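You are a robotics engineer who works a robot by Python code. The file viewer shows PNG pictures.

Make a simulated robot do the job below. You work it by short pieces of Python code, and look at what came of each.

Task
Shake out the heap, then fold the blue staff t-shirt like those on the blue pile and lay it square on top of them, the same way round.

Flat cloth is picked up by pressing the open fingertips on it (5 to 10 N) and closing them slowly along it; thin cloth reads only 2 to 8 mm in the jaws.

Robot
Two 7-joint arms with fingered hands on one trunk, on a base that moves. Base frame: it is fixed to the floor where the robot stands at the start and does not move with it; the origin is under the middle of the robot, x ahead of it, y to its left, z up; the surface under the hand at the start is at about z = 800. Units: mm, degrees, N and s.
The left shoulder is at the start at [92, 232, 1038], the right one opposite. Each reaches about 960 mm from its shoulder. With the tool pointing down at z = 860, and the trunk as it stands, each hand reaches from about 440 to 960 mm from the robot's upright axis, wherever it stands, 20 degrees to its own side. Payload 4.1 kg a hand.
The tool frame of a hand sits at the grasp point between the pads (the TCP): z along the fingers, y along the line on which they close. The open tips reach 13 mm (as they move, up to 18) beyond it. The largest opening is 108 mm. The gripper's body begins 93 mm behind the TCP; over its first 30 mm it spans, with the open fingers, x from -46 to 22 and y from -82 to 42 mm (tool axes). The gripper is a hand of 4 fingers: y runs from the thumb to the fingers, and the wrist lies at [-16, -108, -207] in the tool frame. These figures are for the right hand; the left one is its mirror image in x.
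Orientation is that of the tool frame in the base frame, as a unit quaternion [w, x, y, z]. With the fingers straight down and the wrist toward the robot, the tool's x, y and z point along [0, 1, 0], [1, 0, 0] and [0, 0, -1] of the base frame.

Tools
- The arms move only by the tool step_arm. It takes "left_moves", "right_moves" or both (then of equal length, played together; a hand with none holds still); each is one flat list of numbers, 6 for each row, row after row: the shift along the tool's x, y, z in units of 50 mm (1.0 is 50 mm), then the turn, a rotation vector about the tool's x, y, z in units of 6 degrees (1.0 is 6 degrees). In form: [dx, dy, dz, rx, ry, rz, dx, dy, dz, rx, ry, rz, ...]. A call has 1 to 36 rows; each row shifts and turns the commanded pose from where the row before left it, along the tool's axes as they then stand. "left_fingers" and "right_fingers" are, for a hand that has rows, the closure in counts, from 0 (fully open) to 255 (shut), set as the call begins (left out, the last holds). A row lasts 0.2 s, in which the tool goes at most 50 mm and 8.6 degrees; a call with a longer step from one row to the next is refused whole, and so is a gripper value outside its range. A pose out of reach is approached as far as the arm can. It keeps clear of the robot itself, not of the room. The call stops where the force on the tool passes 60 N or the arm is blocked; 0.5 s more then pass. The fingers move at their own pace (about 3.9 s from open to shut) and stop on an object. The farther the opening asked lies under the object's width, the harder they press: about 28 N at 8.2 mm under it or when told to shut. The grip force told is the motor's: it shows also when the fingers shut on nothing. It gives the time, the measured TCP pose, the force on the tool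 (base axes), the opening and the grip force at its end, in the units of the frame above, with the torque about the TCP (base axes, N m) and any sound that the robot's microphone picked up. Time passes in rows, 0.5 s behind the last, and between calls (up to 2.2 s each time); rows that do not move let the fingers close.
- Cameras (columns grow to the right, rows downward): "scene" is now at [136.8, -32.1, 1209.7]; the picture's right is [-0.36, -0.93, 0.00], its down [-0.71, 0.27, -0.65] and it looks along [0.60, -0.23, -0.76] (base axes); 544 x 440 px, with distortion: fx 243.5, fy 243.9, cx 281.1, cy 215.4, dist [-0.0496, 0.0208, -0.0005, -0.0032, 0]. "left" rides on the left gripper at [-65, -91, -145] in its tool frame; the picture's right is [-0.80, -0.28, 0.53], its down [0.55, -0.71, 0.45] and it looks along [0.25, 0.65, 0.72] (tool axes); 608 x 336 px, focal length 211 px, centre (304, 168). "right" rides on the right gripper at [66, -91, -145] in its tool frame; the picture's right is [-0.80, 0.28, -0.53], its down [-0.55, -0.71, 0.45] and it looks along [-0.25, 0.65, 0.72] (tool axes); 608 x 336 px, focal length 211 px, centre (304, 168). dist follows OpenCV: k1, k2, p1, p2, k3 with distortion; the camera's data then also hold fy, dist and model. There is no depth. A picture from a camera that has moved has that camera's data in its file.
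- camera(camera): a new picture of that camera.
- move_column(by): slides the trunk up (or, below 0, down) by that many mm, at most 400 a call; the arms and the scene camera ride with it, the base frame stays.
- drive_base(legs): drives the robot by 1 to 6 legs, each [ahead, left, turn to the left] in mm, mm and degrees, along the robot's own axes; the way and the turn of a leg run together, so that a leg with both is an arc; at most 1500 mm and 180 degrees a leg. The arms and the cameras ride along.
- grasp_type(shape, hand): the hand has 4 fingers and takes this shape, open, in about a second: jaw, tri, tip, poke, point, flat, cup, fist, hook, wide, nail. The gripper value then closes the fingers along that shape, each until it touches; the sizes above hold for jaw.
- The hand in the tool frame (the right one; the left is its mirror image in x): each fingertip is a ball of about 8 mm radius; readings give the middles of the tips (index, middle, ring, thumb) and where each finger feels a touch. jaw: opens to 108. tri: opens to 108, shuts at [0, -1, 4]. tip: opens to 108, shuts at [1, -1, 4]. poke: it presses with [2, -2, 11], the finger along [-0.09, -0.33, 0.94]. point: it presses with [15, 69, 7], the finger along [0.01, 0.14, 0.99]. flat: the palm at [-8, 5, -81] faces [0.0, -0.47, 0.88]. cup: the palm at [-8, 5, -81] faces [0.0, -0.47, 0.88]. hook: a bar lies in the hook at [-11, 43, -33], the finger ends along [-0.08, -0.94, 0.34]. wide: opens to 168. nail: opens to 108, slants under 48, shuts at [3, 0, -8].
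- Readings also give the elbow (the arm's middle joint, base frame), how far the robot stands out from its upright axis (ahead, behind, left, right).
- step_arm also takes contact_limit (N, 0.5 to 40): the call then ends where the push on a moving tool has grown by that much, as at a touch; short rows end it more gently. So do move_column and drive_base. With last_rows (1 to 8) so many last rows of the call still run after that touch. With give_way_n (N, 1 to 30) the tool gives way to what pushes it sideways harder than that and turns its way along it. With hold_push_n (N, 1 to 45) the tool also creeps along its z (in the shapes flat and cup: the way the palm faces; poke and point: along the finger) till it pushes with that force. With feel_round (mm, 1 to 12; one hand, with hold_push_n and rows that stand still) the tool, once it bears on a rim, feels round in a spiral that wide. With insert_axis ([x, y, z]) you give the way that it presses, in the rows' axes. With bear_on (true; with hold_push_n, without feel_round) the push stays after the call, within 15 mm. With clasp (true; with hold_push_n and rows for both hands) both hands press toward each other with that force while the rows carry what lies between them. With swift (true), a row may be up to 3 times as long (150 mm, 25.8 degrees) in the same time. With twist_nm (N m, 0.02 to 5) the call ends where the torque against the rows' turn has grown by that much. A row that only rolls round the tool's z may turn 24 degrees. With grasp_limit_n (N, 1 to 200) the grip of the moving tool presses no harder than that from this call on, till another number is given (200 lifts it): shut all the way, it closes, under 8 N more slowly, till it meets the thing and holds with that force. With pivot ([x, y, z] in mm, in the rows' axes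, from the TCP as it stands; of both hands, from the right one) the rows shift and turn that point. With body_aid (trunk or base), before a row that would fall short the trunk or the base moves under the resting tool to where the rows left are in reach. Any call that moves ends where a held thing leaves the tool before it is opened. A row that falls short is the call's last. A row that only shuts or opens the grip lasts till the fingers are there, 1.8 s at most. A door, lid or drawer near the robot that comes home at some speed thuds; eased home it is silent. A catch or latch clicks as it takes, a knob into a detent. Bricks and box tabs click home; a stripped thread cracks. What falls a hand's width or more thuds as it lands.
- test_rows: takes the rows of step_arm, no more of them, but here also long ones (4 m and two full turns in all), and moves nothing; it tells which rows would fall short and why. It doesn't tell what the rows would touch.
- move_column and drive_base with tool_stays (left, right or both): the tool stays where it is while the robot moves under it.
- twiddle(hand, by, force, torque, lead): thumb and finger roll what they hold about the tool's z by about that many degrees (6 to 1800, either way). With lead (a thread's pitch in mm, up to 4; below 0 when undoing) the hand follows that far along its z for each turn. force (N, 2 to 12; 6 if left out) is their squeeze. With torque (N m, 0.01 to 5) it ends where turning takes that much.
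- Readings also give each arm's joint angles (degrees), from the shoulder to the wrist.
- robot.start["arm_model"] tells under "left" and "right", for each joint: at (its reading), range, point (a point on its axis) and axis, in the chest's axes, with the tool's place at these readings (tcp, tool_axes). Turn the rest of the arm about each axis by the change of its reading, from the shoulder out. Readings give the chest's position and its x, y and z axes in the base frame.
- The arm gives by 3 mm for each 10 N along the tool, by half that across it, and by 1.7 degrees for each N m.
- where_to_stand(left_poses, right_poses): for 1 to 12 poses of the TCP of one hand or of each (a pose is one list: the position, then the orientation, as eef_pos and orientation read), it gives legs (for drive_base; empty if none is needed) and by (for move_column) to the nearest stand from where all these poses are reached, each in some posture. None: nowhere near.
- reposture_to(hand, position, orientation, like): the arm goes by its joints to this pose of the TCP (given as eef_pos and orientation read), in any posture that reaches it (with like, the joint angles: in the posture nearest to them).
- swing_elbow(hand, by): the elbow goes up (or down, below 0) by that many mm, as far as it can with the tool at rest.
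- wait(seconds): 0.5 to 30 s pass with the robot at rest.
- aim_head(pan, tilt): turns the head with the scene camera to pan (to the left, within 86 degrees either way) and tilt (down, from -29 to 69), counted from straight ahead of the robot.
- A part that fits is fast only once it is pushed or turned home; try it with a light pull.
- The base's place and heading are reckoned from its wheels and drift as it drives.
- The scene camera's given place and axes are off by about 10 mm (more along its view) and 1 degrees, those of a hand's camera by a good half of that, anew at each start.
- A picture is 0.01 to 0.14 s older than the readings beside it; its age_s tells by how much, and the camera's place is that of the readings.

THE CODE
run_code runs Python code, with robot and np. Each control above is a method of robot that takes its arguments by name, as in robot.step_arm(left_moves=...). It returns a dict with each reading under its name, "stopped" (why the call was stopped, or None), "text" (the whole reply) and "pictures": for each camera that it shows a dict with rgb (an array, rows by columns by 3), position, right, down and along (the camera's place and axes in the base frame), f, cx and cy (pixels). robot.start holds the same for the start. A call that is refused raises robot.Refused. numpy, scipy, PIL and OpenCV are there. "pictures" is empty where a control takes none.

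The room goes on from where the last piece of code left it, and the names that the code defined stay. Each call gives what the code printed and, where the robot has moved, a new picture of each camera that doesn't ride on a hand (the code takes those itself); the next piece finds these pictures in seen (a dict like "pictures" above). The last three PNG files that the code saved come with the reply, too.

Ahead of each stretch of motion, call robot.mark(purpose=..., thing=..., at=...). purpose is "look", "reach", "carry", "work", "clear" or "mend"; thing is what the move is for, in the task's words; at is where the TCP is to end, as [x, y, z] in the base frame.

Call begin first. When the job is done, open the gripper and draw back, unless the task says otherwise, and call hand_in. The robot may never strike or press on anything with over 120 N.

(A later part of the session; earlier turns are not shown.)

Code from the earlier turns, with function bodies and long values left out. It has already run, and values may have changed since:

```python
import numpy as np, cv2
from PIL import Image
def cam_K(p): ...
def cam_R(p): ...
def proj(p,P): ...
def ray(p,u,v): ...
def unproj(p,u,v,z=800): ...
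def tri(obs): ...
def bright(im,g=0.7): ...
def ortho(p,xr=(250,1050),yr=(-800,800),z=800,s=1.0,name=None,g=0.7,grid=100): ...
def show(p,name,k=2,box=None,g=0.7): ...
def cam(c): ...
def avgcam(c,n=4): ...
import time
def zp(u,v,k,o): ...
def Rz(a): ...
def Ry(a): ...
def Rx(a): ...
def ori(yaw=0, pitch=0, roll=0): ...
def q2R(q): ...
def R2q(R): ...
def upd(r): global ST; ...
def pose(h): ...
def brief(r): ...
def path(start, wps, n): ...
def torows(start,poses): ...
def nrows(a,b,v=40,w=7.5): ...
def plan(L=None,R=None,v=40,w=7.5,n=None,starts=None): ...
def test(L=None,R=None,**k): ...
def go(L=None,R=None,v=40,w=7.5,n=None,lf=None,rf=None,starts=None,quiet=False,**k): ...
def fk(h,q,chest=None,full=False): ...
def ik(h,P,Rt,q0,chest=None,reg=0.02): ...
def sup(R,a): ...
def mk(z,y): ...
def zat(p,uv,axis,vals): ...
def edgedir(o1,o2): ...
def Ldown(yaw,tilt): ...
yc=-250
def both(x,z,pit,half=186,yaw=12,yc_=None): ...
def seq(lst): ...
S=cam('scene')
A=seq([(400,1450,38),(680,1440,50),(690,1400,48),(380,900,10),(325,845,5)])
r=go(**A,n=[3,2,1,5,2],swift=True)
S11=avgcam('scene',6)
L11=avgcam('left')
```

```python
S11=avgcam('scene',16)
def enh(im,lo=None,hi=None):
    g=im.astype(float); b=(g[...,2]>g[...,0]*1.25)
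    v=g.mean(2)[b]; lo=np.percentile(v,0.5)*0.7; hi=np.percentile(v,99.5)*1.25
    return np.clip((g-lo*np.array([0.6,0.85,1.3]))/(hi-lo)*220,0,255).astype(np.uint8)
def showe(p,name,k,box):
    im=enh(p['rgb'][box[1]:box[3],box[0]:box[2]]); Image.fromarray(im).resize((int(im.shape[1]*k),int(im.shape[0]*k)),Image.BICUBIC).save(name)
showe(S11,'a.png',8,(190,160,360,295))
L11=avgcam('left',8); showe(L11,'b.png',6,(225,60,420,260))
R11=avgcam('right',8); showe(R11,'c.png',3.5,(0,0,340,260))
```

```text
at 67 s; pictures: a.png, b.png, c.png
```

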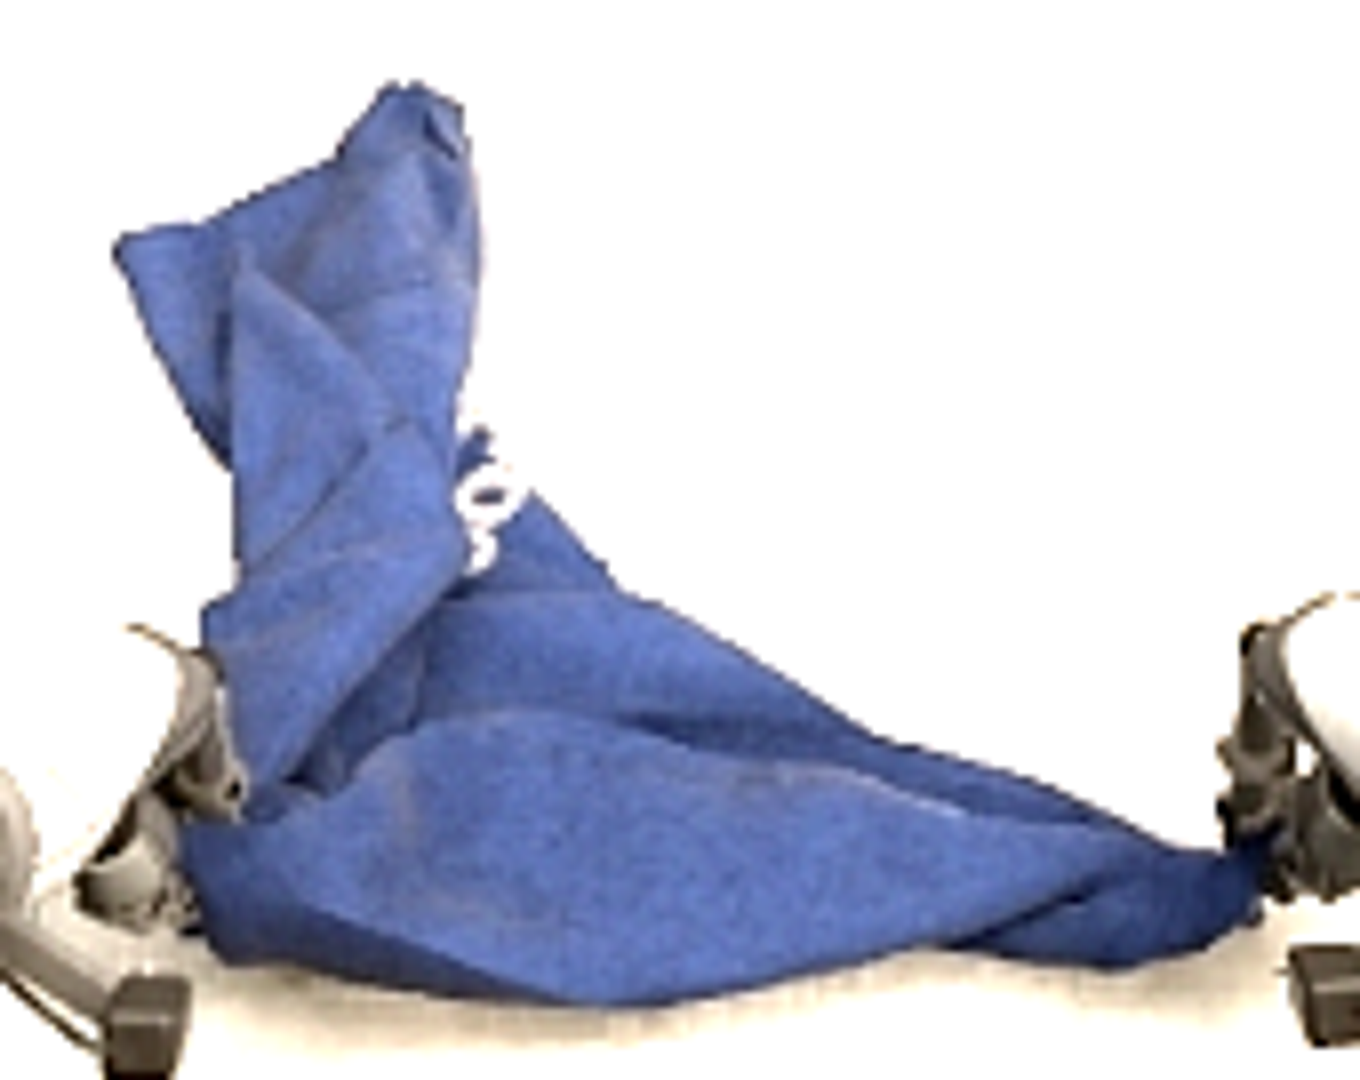

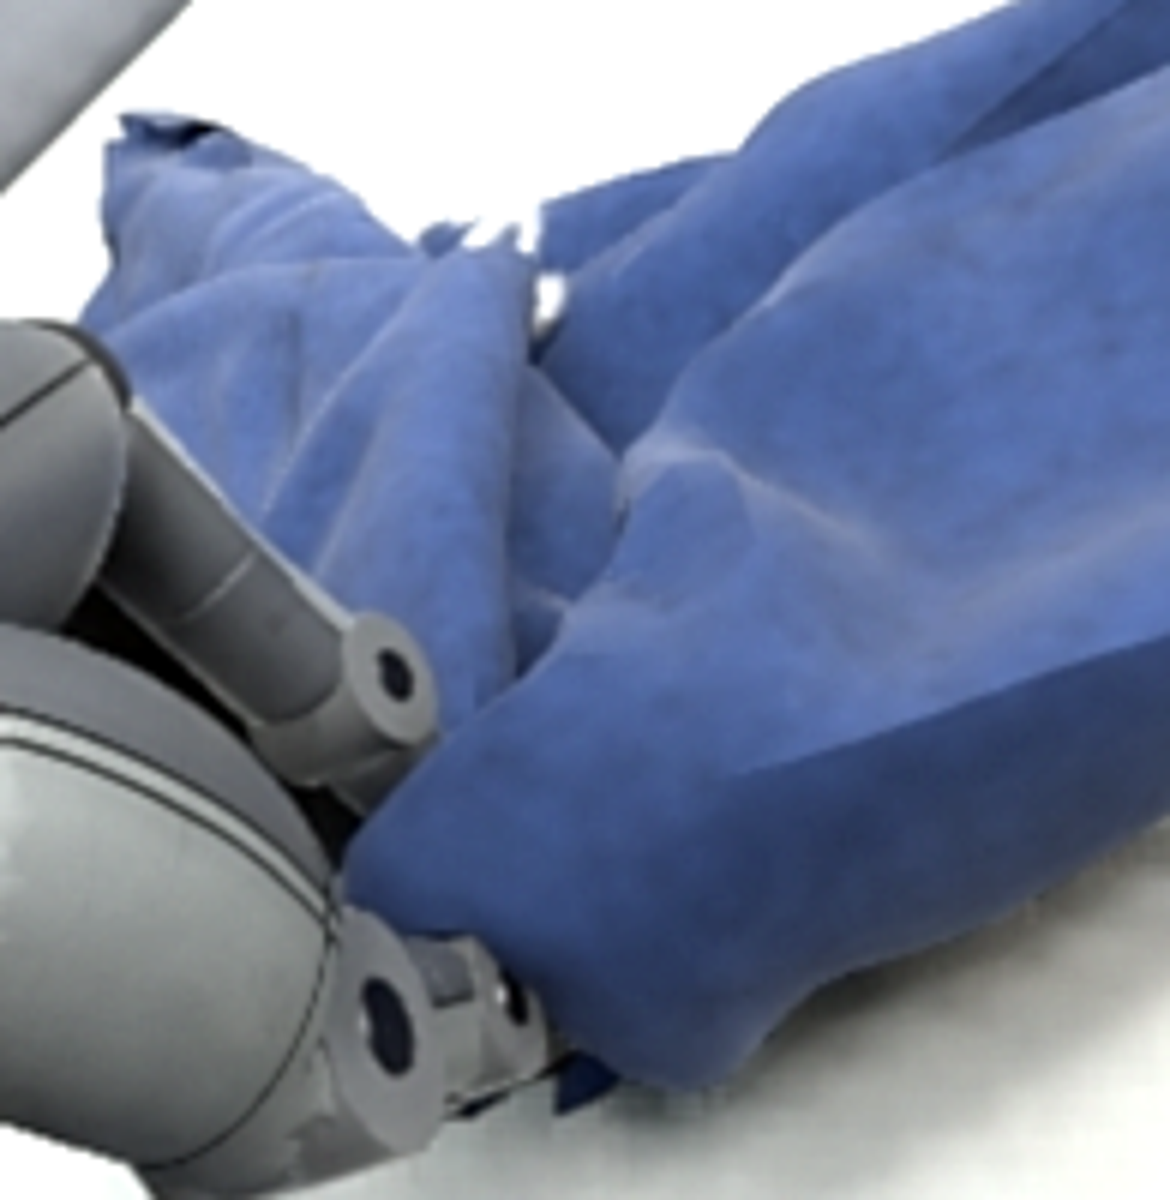

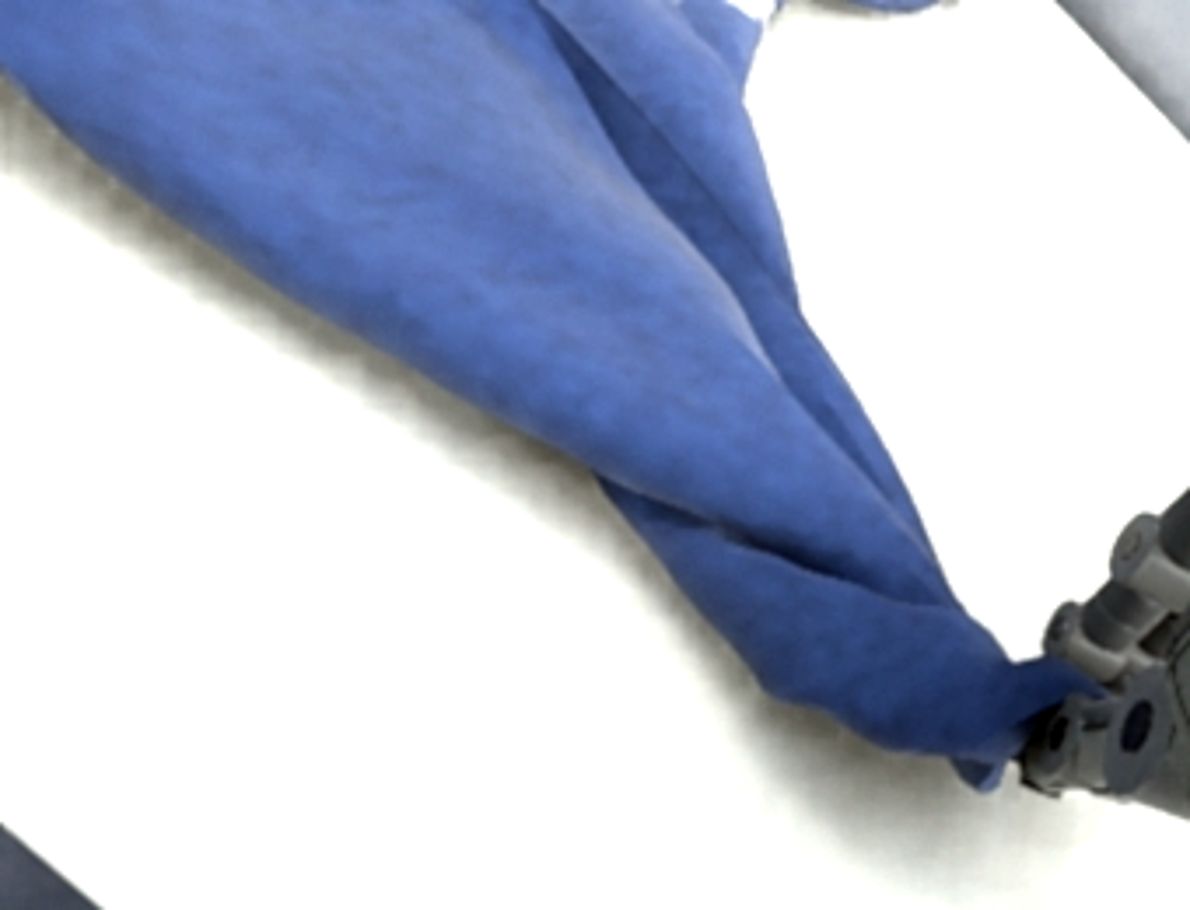

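```python
robot.mark(purpose='mend',thing='let go of the hem and the caught sleeve',at=[420,60,980])
pl,Rl=pose('left'); pr,Rr=pose('right')
r=go(L=[(pl+[0,4,0],None),(pl+[0,35,35],None),([470,110,1000],ori(-10))],R=[(pr+[0,-4,0],None),(pr+[0,-35,35],None),([400,-330,1010],ori(15))],n=[5,3,6],lf=110,rf=110)
S12=avgcam('scene',8); show(S12,'a.png',g=0.55)
L12=avgcam('left',6); show(L12,'b.png',k=2.2,g=0.45)
R12=avgcam('right',6); show(R12,'c.png',k=2.2,g=0.45)
```

```text
t 71.6 stopped None
left [470.7, 110.9, 998.7] z [ 0.  0. -1.] y [ 0.98 -0.17 -0.  ] F [-1.7, 0.0, 0.5] w 60.7 g 0.1 J [42.8, 81.6, -50.2, 124.6, 53.8, -57.6, 52.4] elb [90.0, 352.0, 1220.0]
right [400.4, -329.4, 1008.6] z [ 0. -0. -1.] y [0.97 0.26 0.  ] F [0.9, 0.4, -0.8] w 60.7 g 0.1 J [53.6, 44.7, -38.1, 122.5, -132.8, 95.2, -127.1] elb [247.0, -686.0, 1110.0]
   left joints allow a turn about the tool's z of: [210.0, -120.0]
   right joints allow a turn about the tool's z of: [310.0, -40.0]
   trunk travel left (down, up): [-741.0, 199.0]
   robot x, y, heading: [-136.8, -243.6, 0.1]
   chest position: [-131.8, -240.6, 1233.2]
at 72 s; pictures: scene, a.png, b.png, c.png
```

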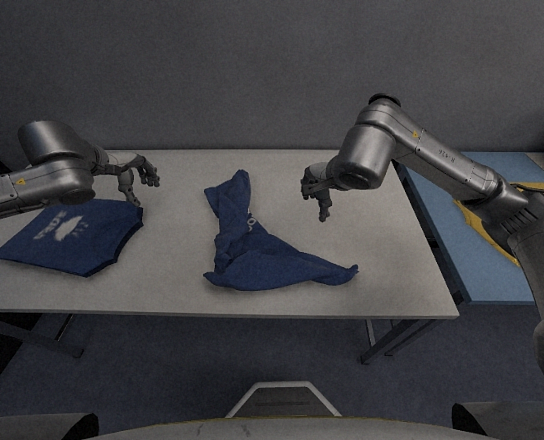

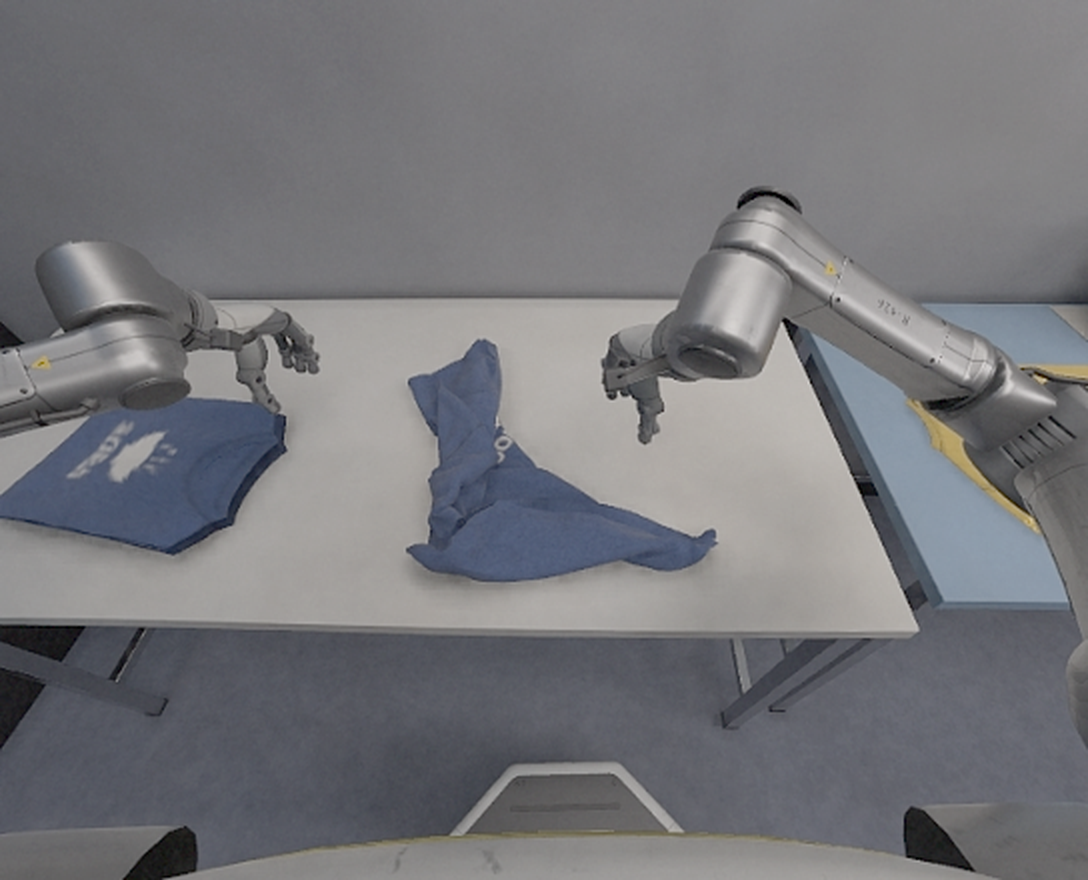

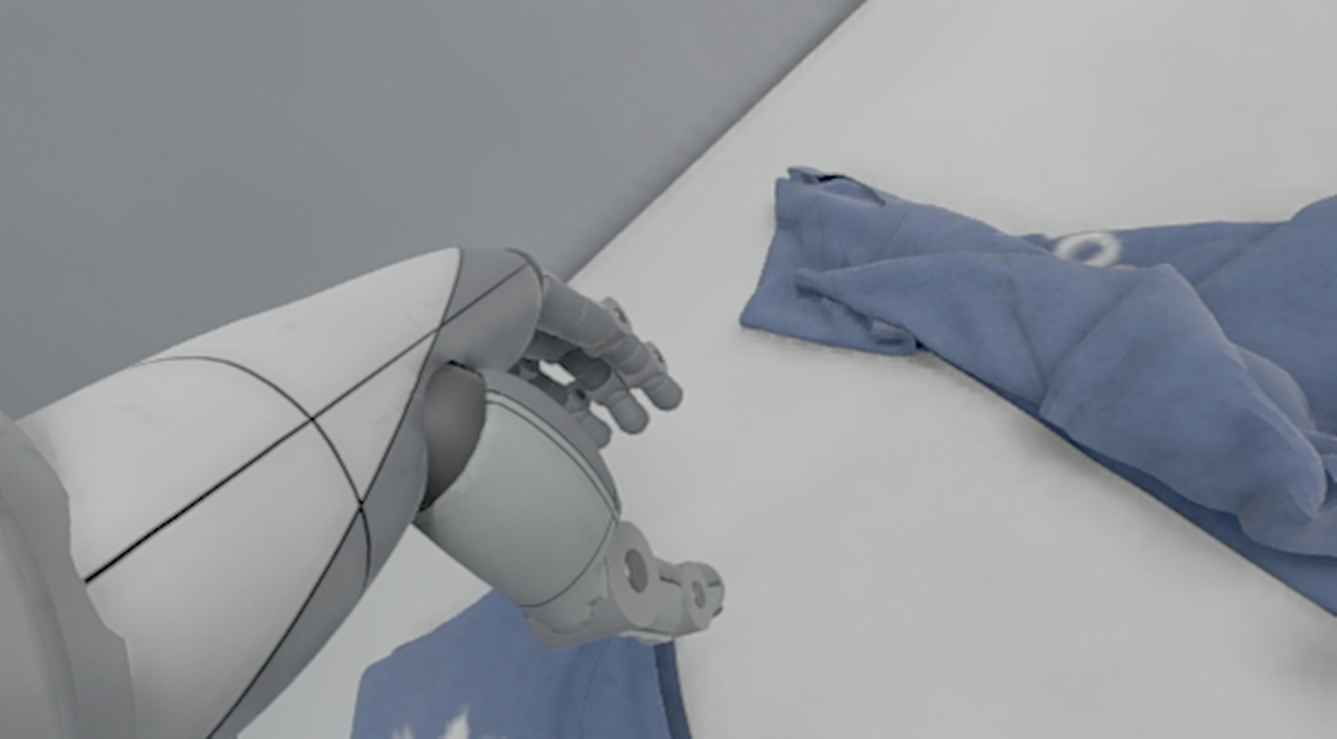

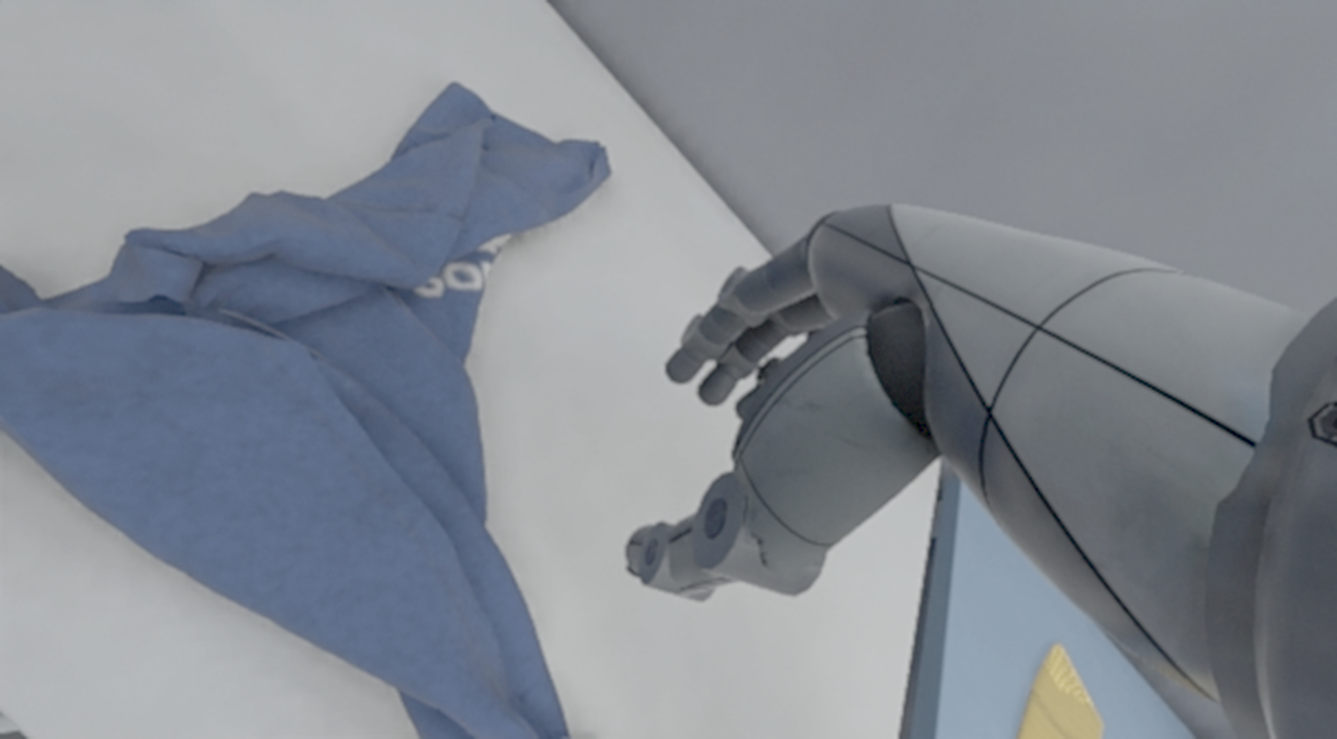

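```python
S12=avgcam('scene',16)
def enh(im):
    g=im.astype(float); b=(g[...,2]>g[...,0]*1.25)
    v=g[...,2][b]; lo=np.percentile(v,0.5)*0.6; hi=np.percentile(v,99.5)*1.15
    y=g.mean(2)*v.mean()/g.mean(2)[b].mean()
    o=np.clip((y-lo)/(hi-lo),0,1)
    out=np.stack([o*0.75,o*0.85,o],2)*255
    w=np.clip((1.35-g[...,2]/(g[...,0]+1))/0.25,0,1)[...,None]
    return (out*(1-w)+w*np.clip(g*1.2,0,255)*np.array([1,0.95,0.75])).astype(np.uint8)
showe(S12,'a.png',8,(195,160,365,300))
R12=avgcam('right',10); showe(R12,'c.png',4.5,(0,20,290,240))
ortho(S12,xr=(230,530),yr=(-530,70),z=815,s=2.2,name='b.png',g=0.5,grid=50)
```

```text
at 72 s; pictures: a.png, c.png, b.png
```

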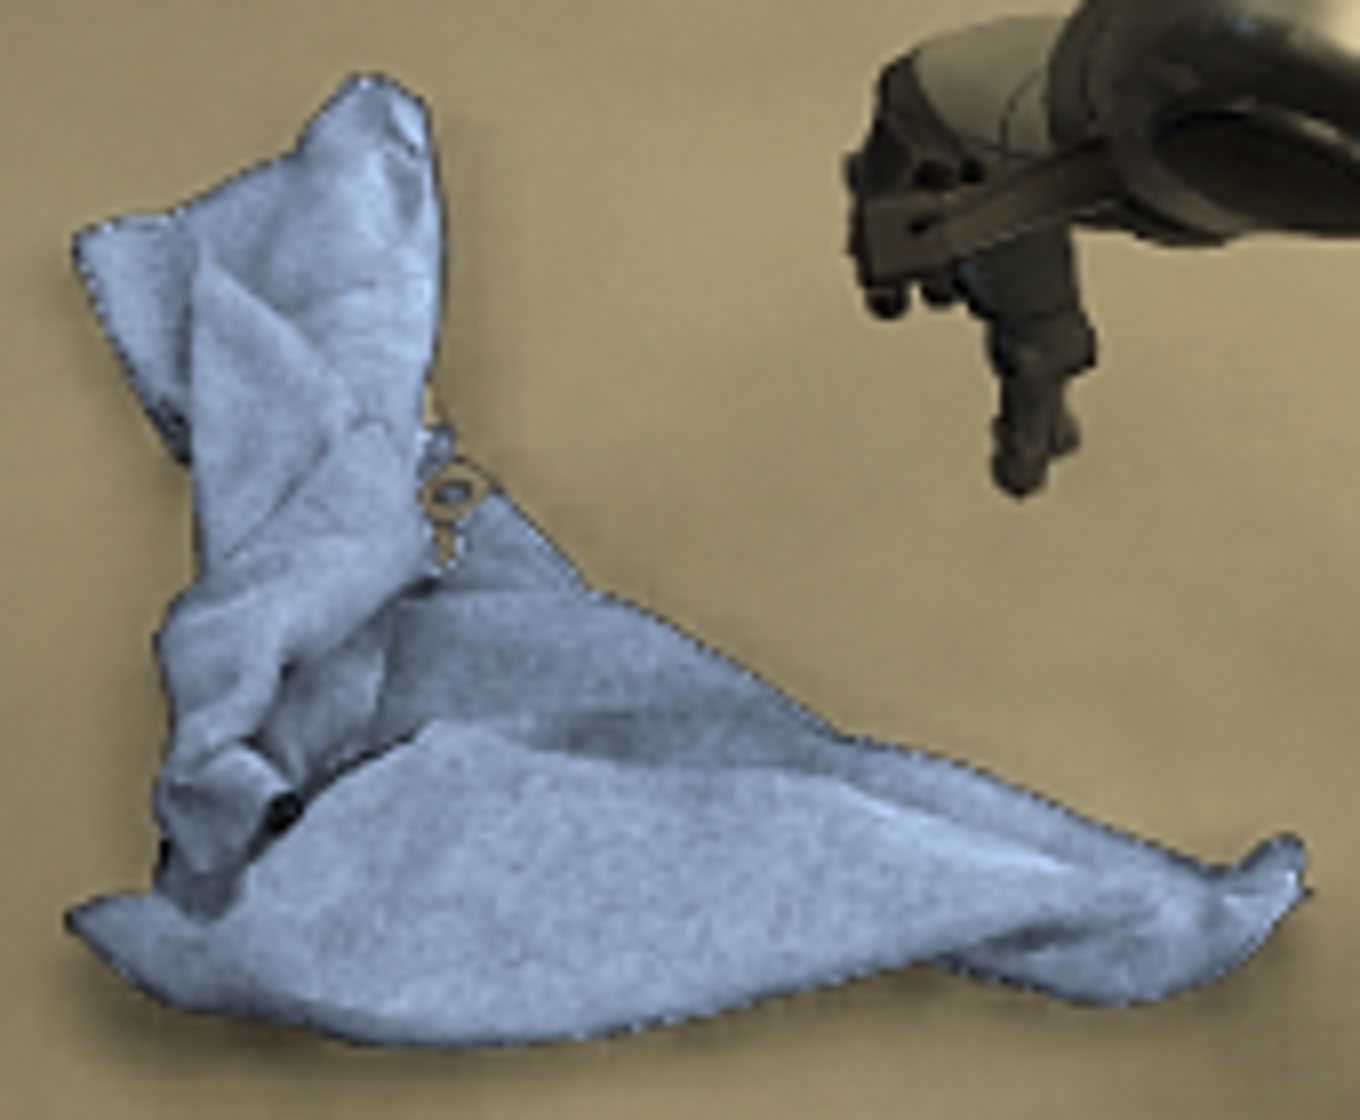

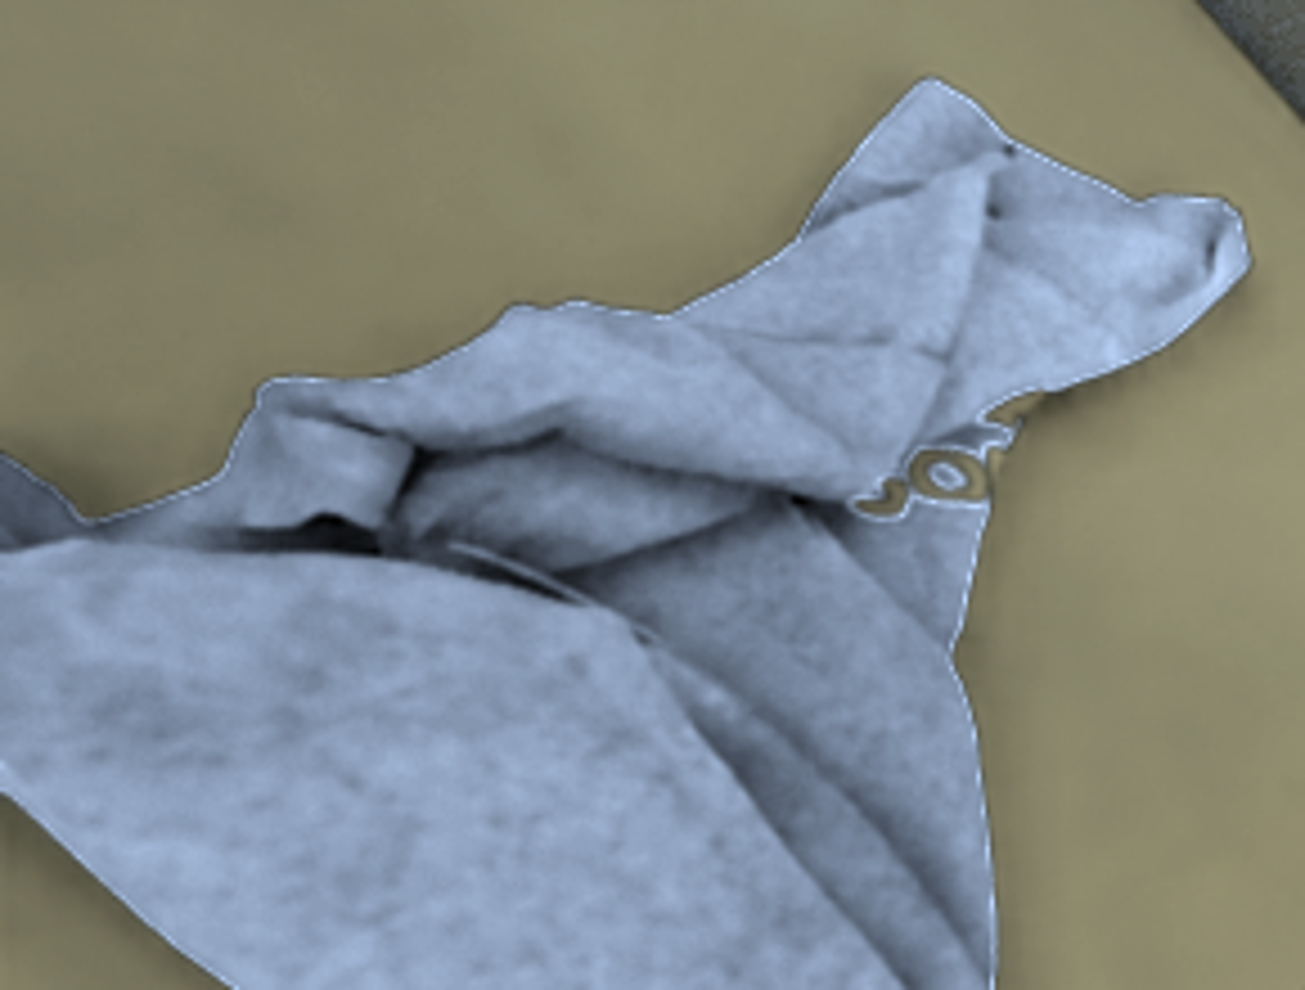

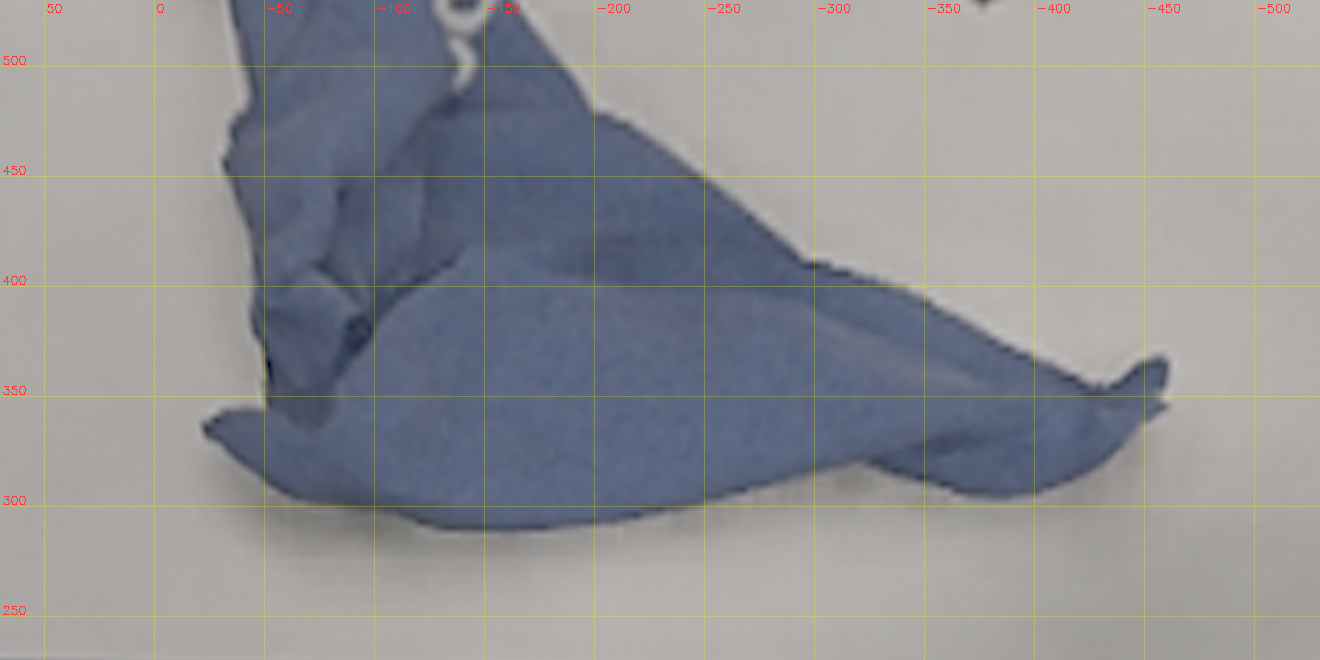

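```python
robot.mark(purpose='reach',thing='the two hem corners of the blue t-shirt',at=[400,-135,835])
A=dict(L=[([385,-75,925],ori(-35))],R=[([350,-440,905],ori(15))])
print(robot.test_rows(**plan(**A))['text'])
r=go(**A,v=32,lf=140,rf=110)
L13=avgcam('left',8); showe(L13,'b.png',3.6,(240,60,608,336))
R13=avgcam('right',8); showe(R13,'c.png',3.6,(0,40,368,336))
```

```text
every row is in reach
left fingertips at the last pose, as now bent (base frame): [[411.0, -106.0, 922.0], [421.0, -90.0, 923.0], [432.0, -76.0, 927.0], [355.0, -50.0, 924.0]]
right fingertips at the last pose, as now bent (base frame): [[384.0, -422.0, 902.0], [390.0, -440.0, 902.0], [394.0, -457.0, 906.0], [313.0, -454.0, 903.0]]
t 74.1 stopped None
left [384.7, -76.4, 926.4] z [ 0.  0. -1.] y [ 0.82 -0.57  0.  ] F [1.2, 0.9, 1.2] w 49.7 g 0.1 J [41.7, 63.9, -60.8, 136.6, 37.1, -63.0, 50.2] elb [147.0, 303.0, 1125.0]
right [349.4, -440.8, 906.0] z [ 0. -0. -1.] y [0.97 0.26 0.  ] F [2.4, 0.3, 2.1] w 60.7 g 0.1 J [31.4, 61.5, -36.6, 129.9, -137.4, 75.7, -131.5] elb [116.0, -791.0, 1091.0]
   left joints allow a turn about the tool's z of: [230.0, -60.0]
   right joints allow a turn about the tool's z of: [320.0, -30.0]
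   trunk travel left (down, up): [-741.0, 199.0]
   robot x, y, heading: [-136.8, -243.7, 0.1]
   chest position: [-132.4, -241.8, 1234.2]
at 74 s; pictures: scene, b.png, c.png
```

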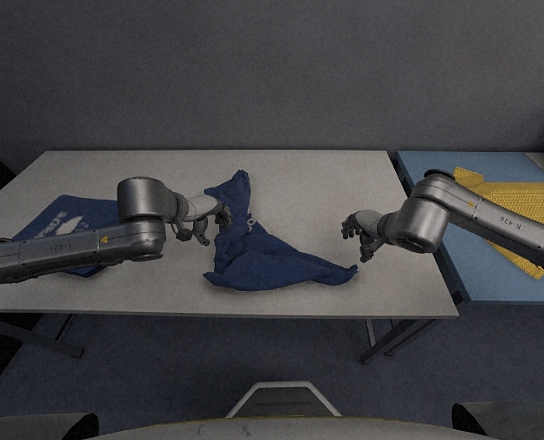

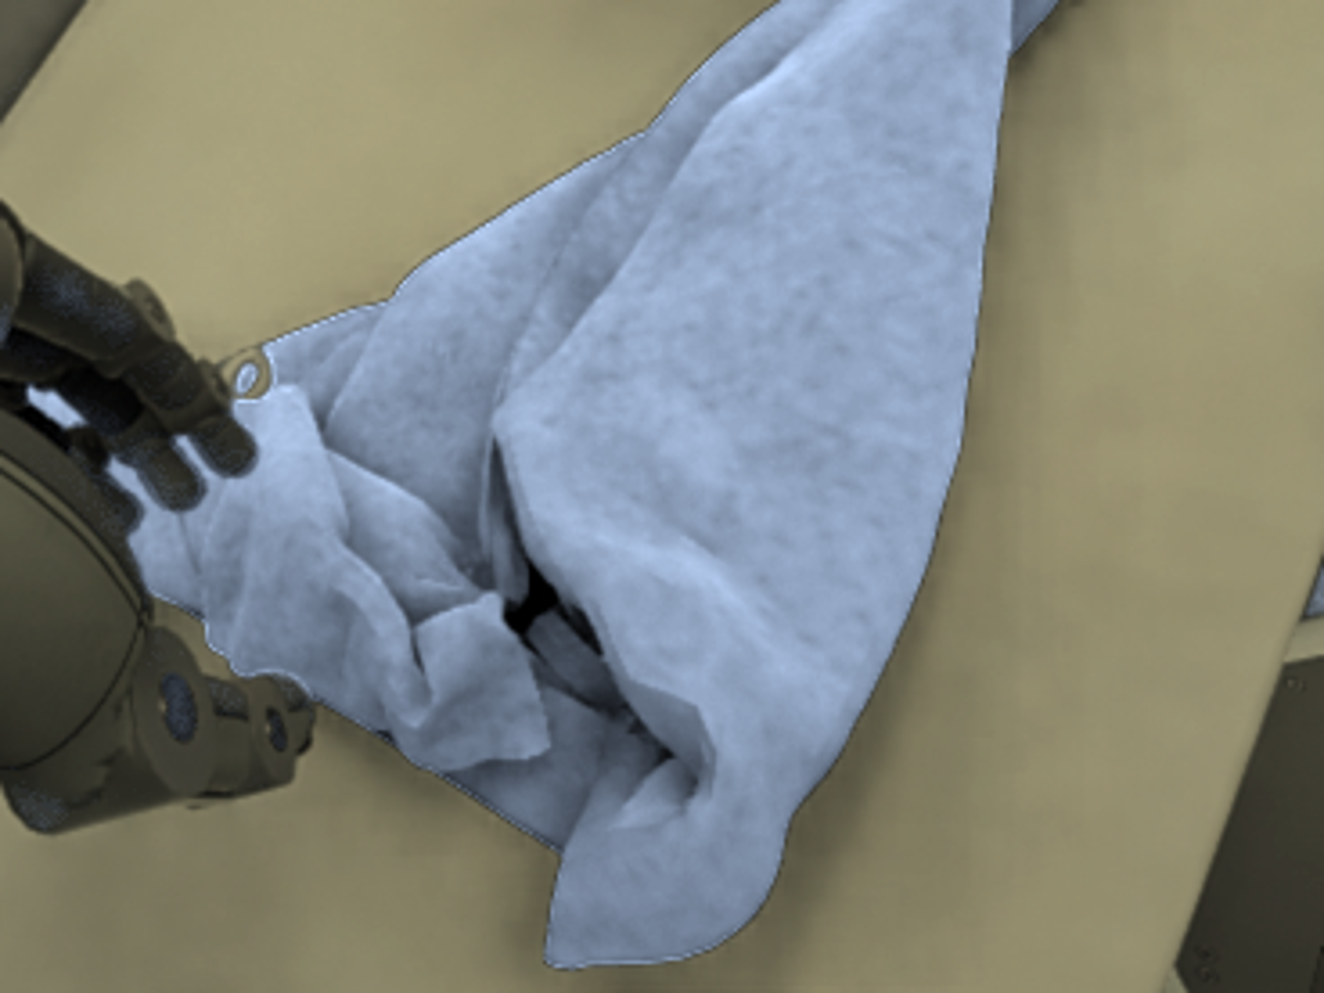

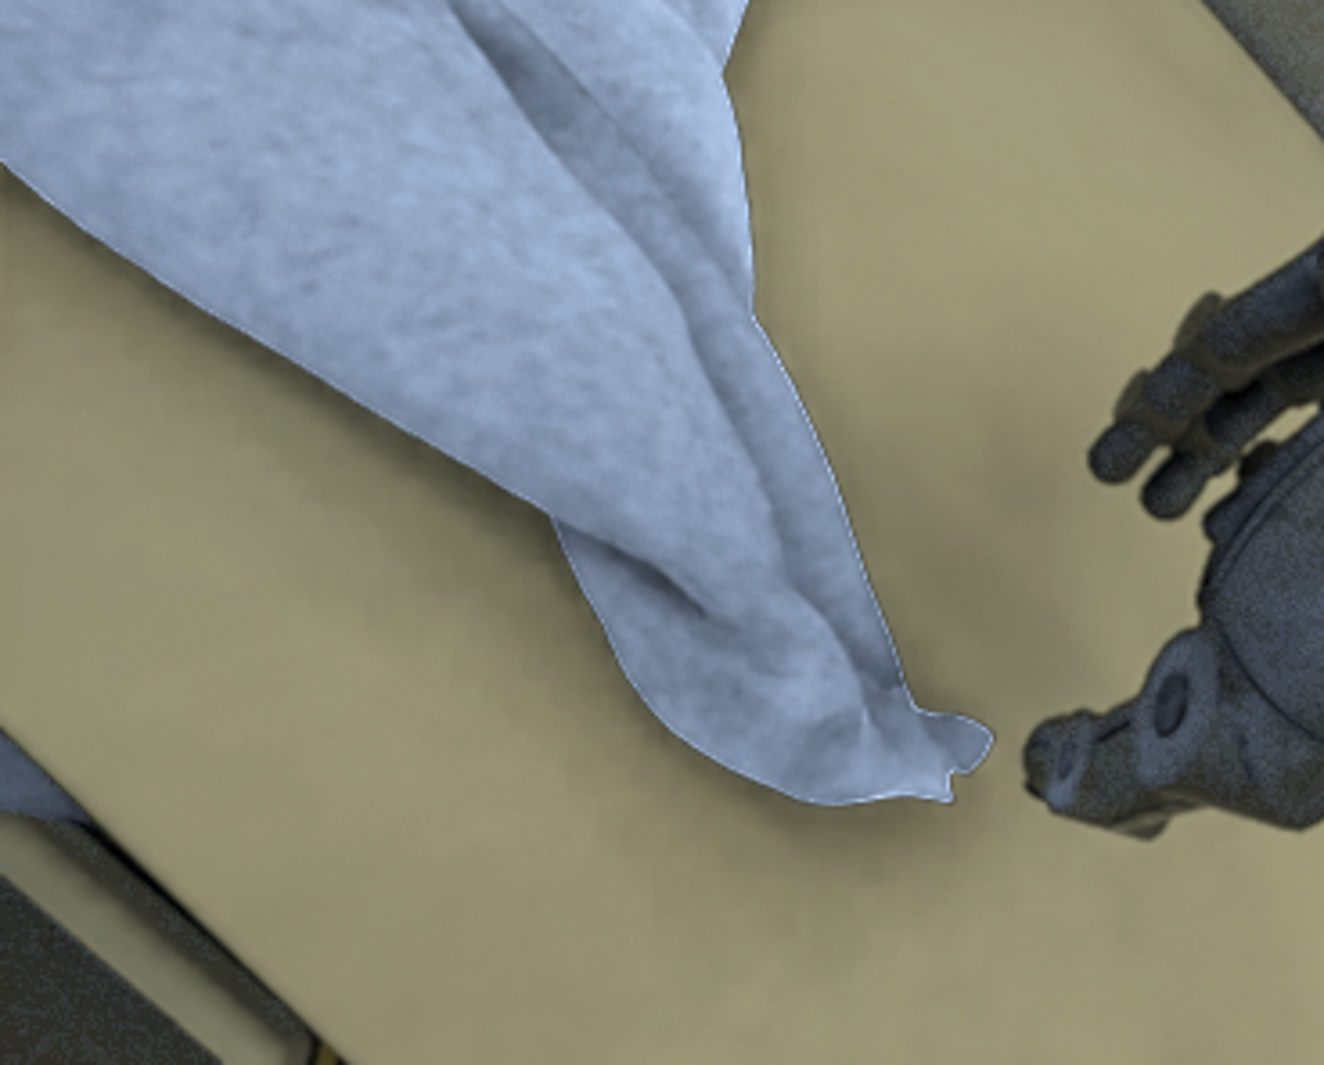

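```python
S13=avgcam('scene',12)
zl=lambda u,v: zp(u,v,3.6,(240,60)); zr=lambda u,v: zp(u,v,4.5,(0,20)); zs=lambda u,v: zp(u,v,8,(195,160)); zr2=lambda u,v: zp(u,v,3.6,(0,40))
print('tip',tri([(L13,*zl(547,966)),(S12,*zs(68,920))]))
print('apex',tri([(L13,*zl(497,420)),(R12,*zr(612,610)),(S12,*zs(430,722))]))
print('O',tri([(L13,*zl(246,378)),(R12,*zr(948,476)),(S12,*zs(455,492))]))
print('sleeve',tri([(L13,*zl(497,592)),(R12,*zr(412,450))]),tri([(L13,*zl(548,752)),(R12,*zr(250,515))]))
print('notch',tri([(L13,*zl(390,299)),(R12,*zr(952,657)),(S12,*zs(588,592))]),tri([(L13,*zl(648,130)),(R13,*zr2(753,316)),(S12,*zs(835,735))]))
print('Rcorner',tri([(R13,*zr2(990,738)),(S12,*zs(1295,840))]),tri([(R13,*zr2(953,800)),(S12,*zs(1310,892))]))
show(L13,'a.png',k=7,box=(350,150,500,336),g=0.5)
ortho(L13,xr=(250,520),yr=(-400,20),z=825,s=3,name='b.png',g=0.5,grid=50)
```

```text
tip (array([302.43722297, -39.8068253 , 874.49668108]), [array([ 0.7, -6.7]), array([-1.7,  0.4])])
apex (array([ 382.13030503, -150.12225475,  857.87568696]), [array([-8.9, -4.3]), array([-4.2,  1.9]), array([0.2, 2.2])])
O (array([ 520.38797295, -144.34238922,  817.8668696 ]), [array([-5.7, -2. ]), array([-1. ,  1.7]), array([0.2, 2. ])])
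sleeve (array([361.47242735, -99.41174593, 869.10006607]), [array([-16.5,  -7.1]), array([-14.5,   9.1])]) (array([340.48419289, -69.44626753, 823.58557376]), [array([-11.3,  -5.6]), array([-10.8,   5.9])])
notch (array([ 468.93449293, -201.9594282 ,  815.74513744]), [array([-5.1, -2.2]), array([-1.2, -0.4]), array([0.7, 2.5])]) (array([ 398.5951903 , -296.45631719,  818.34251272]), [array([-7.2, -2.6]), array([-2.5, -1.7]), array([1. , 3.3])])
Rcorner (array([ 321.18471166, -436.79451097,  887.27389383]), [array([-0.8, -6. ]), array([1.6, 1.1])]) (array([ 305.03257461, -438.52048753,  885.67653645]), [array([-1.9, -5.1]), array([1.5, 0.6])])
at 74 s; pictures: a.png, b.png
```

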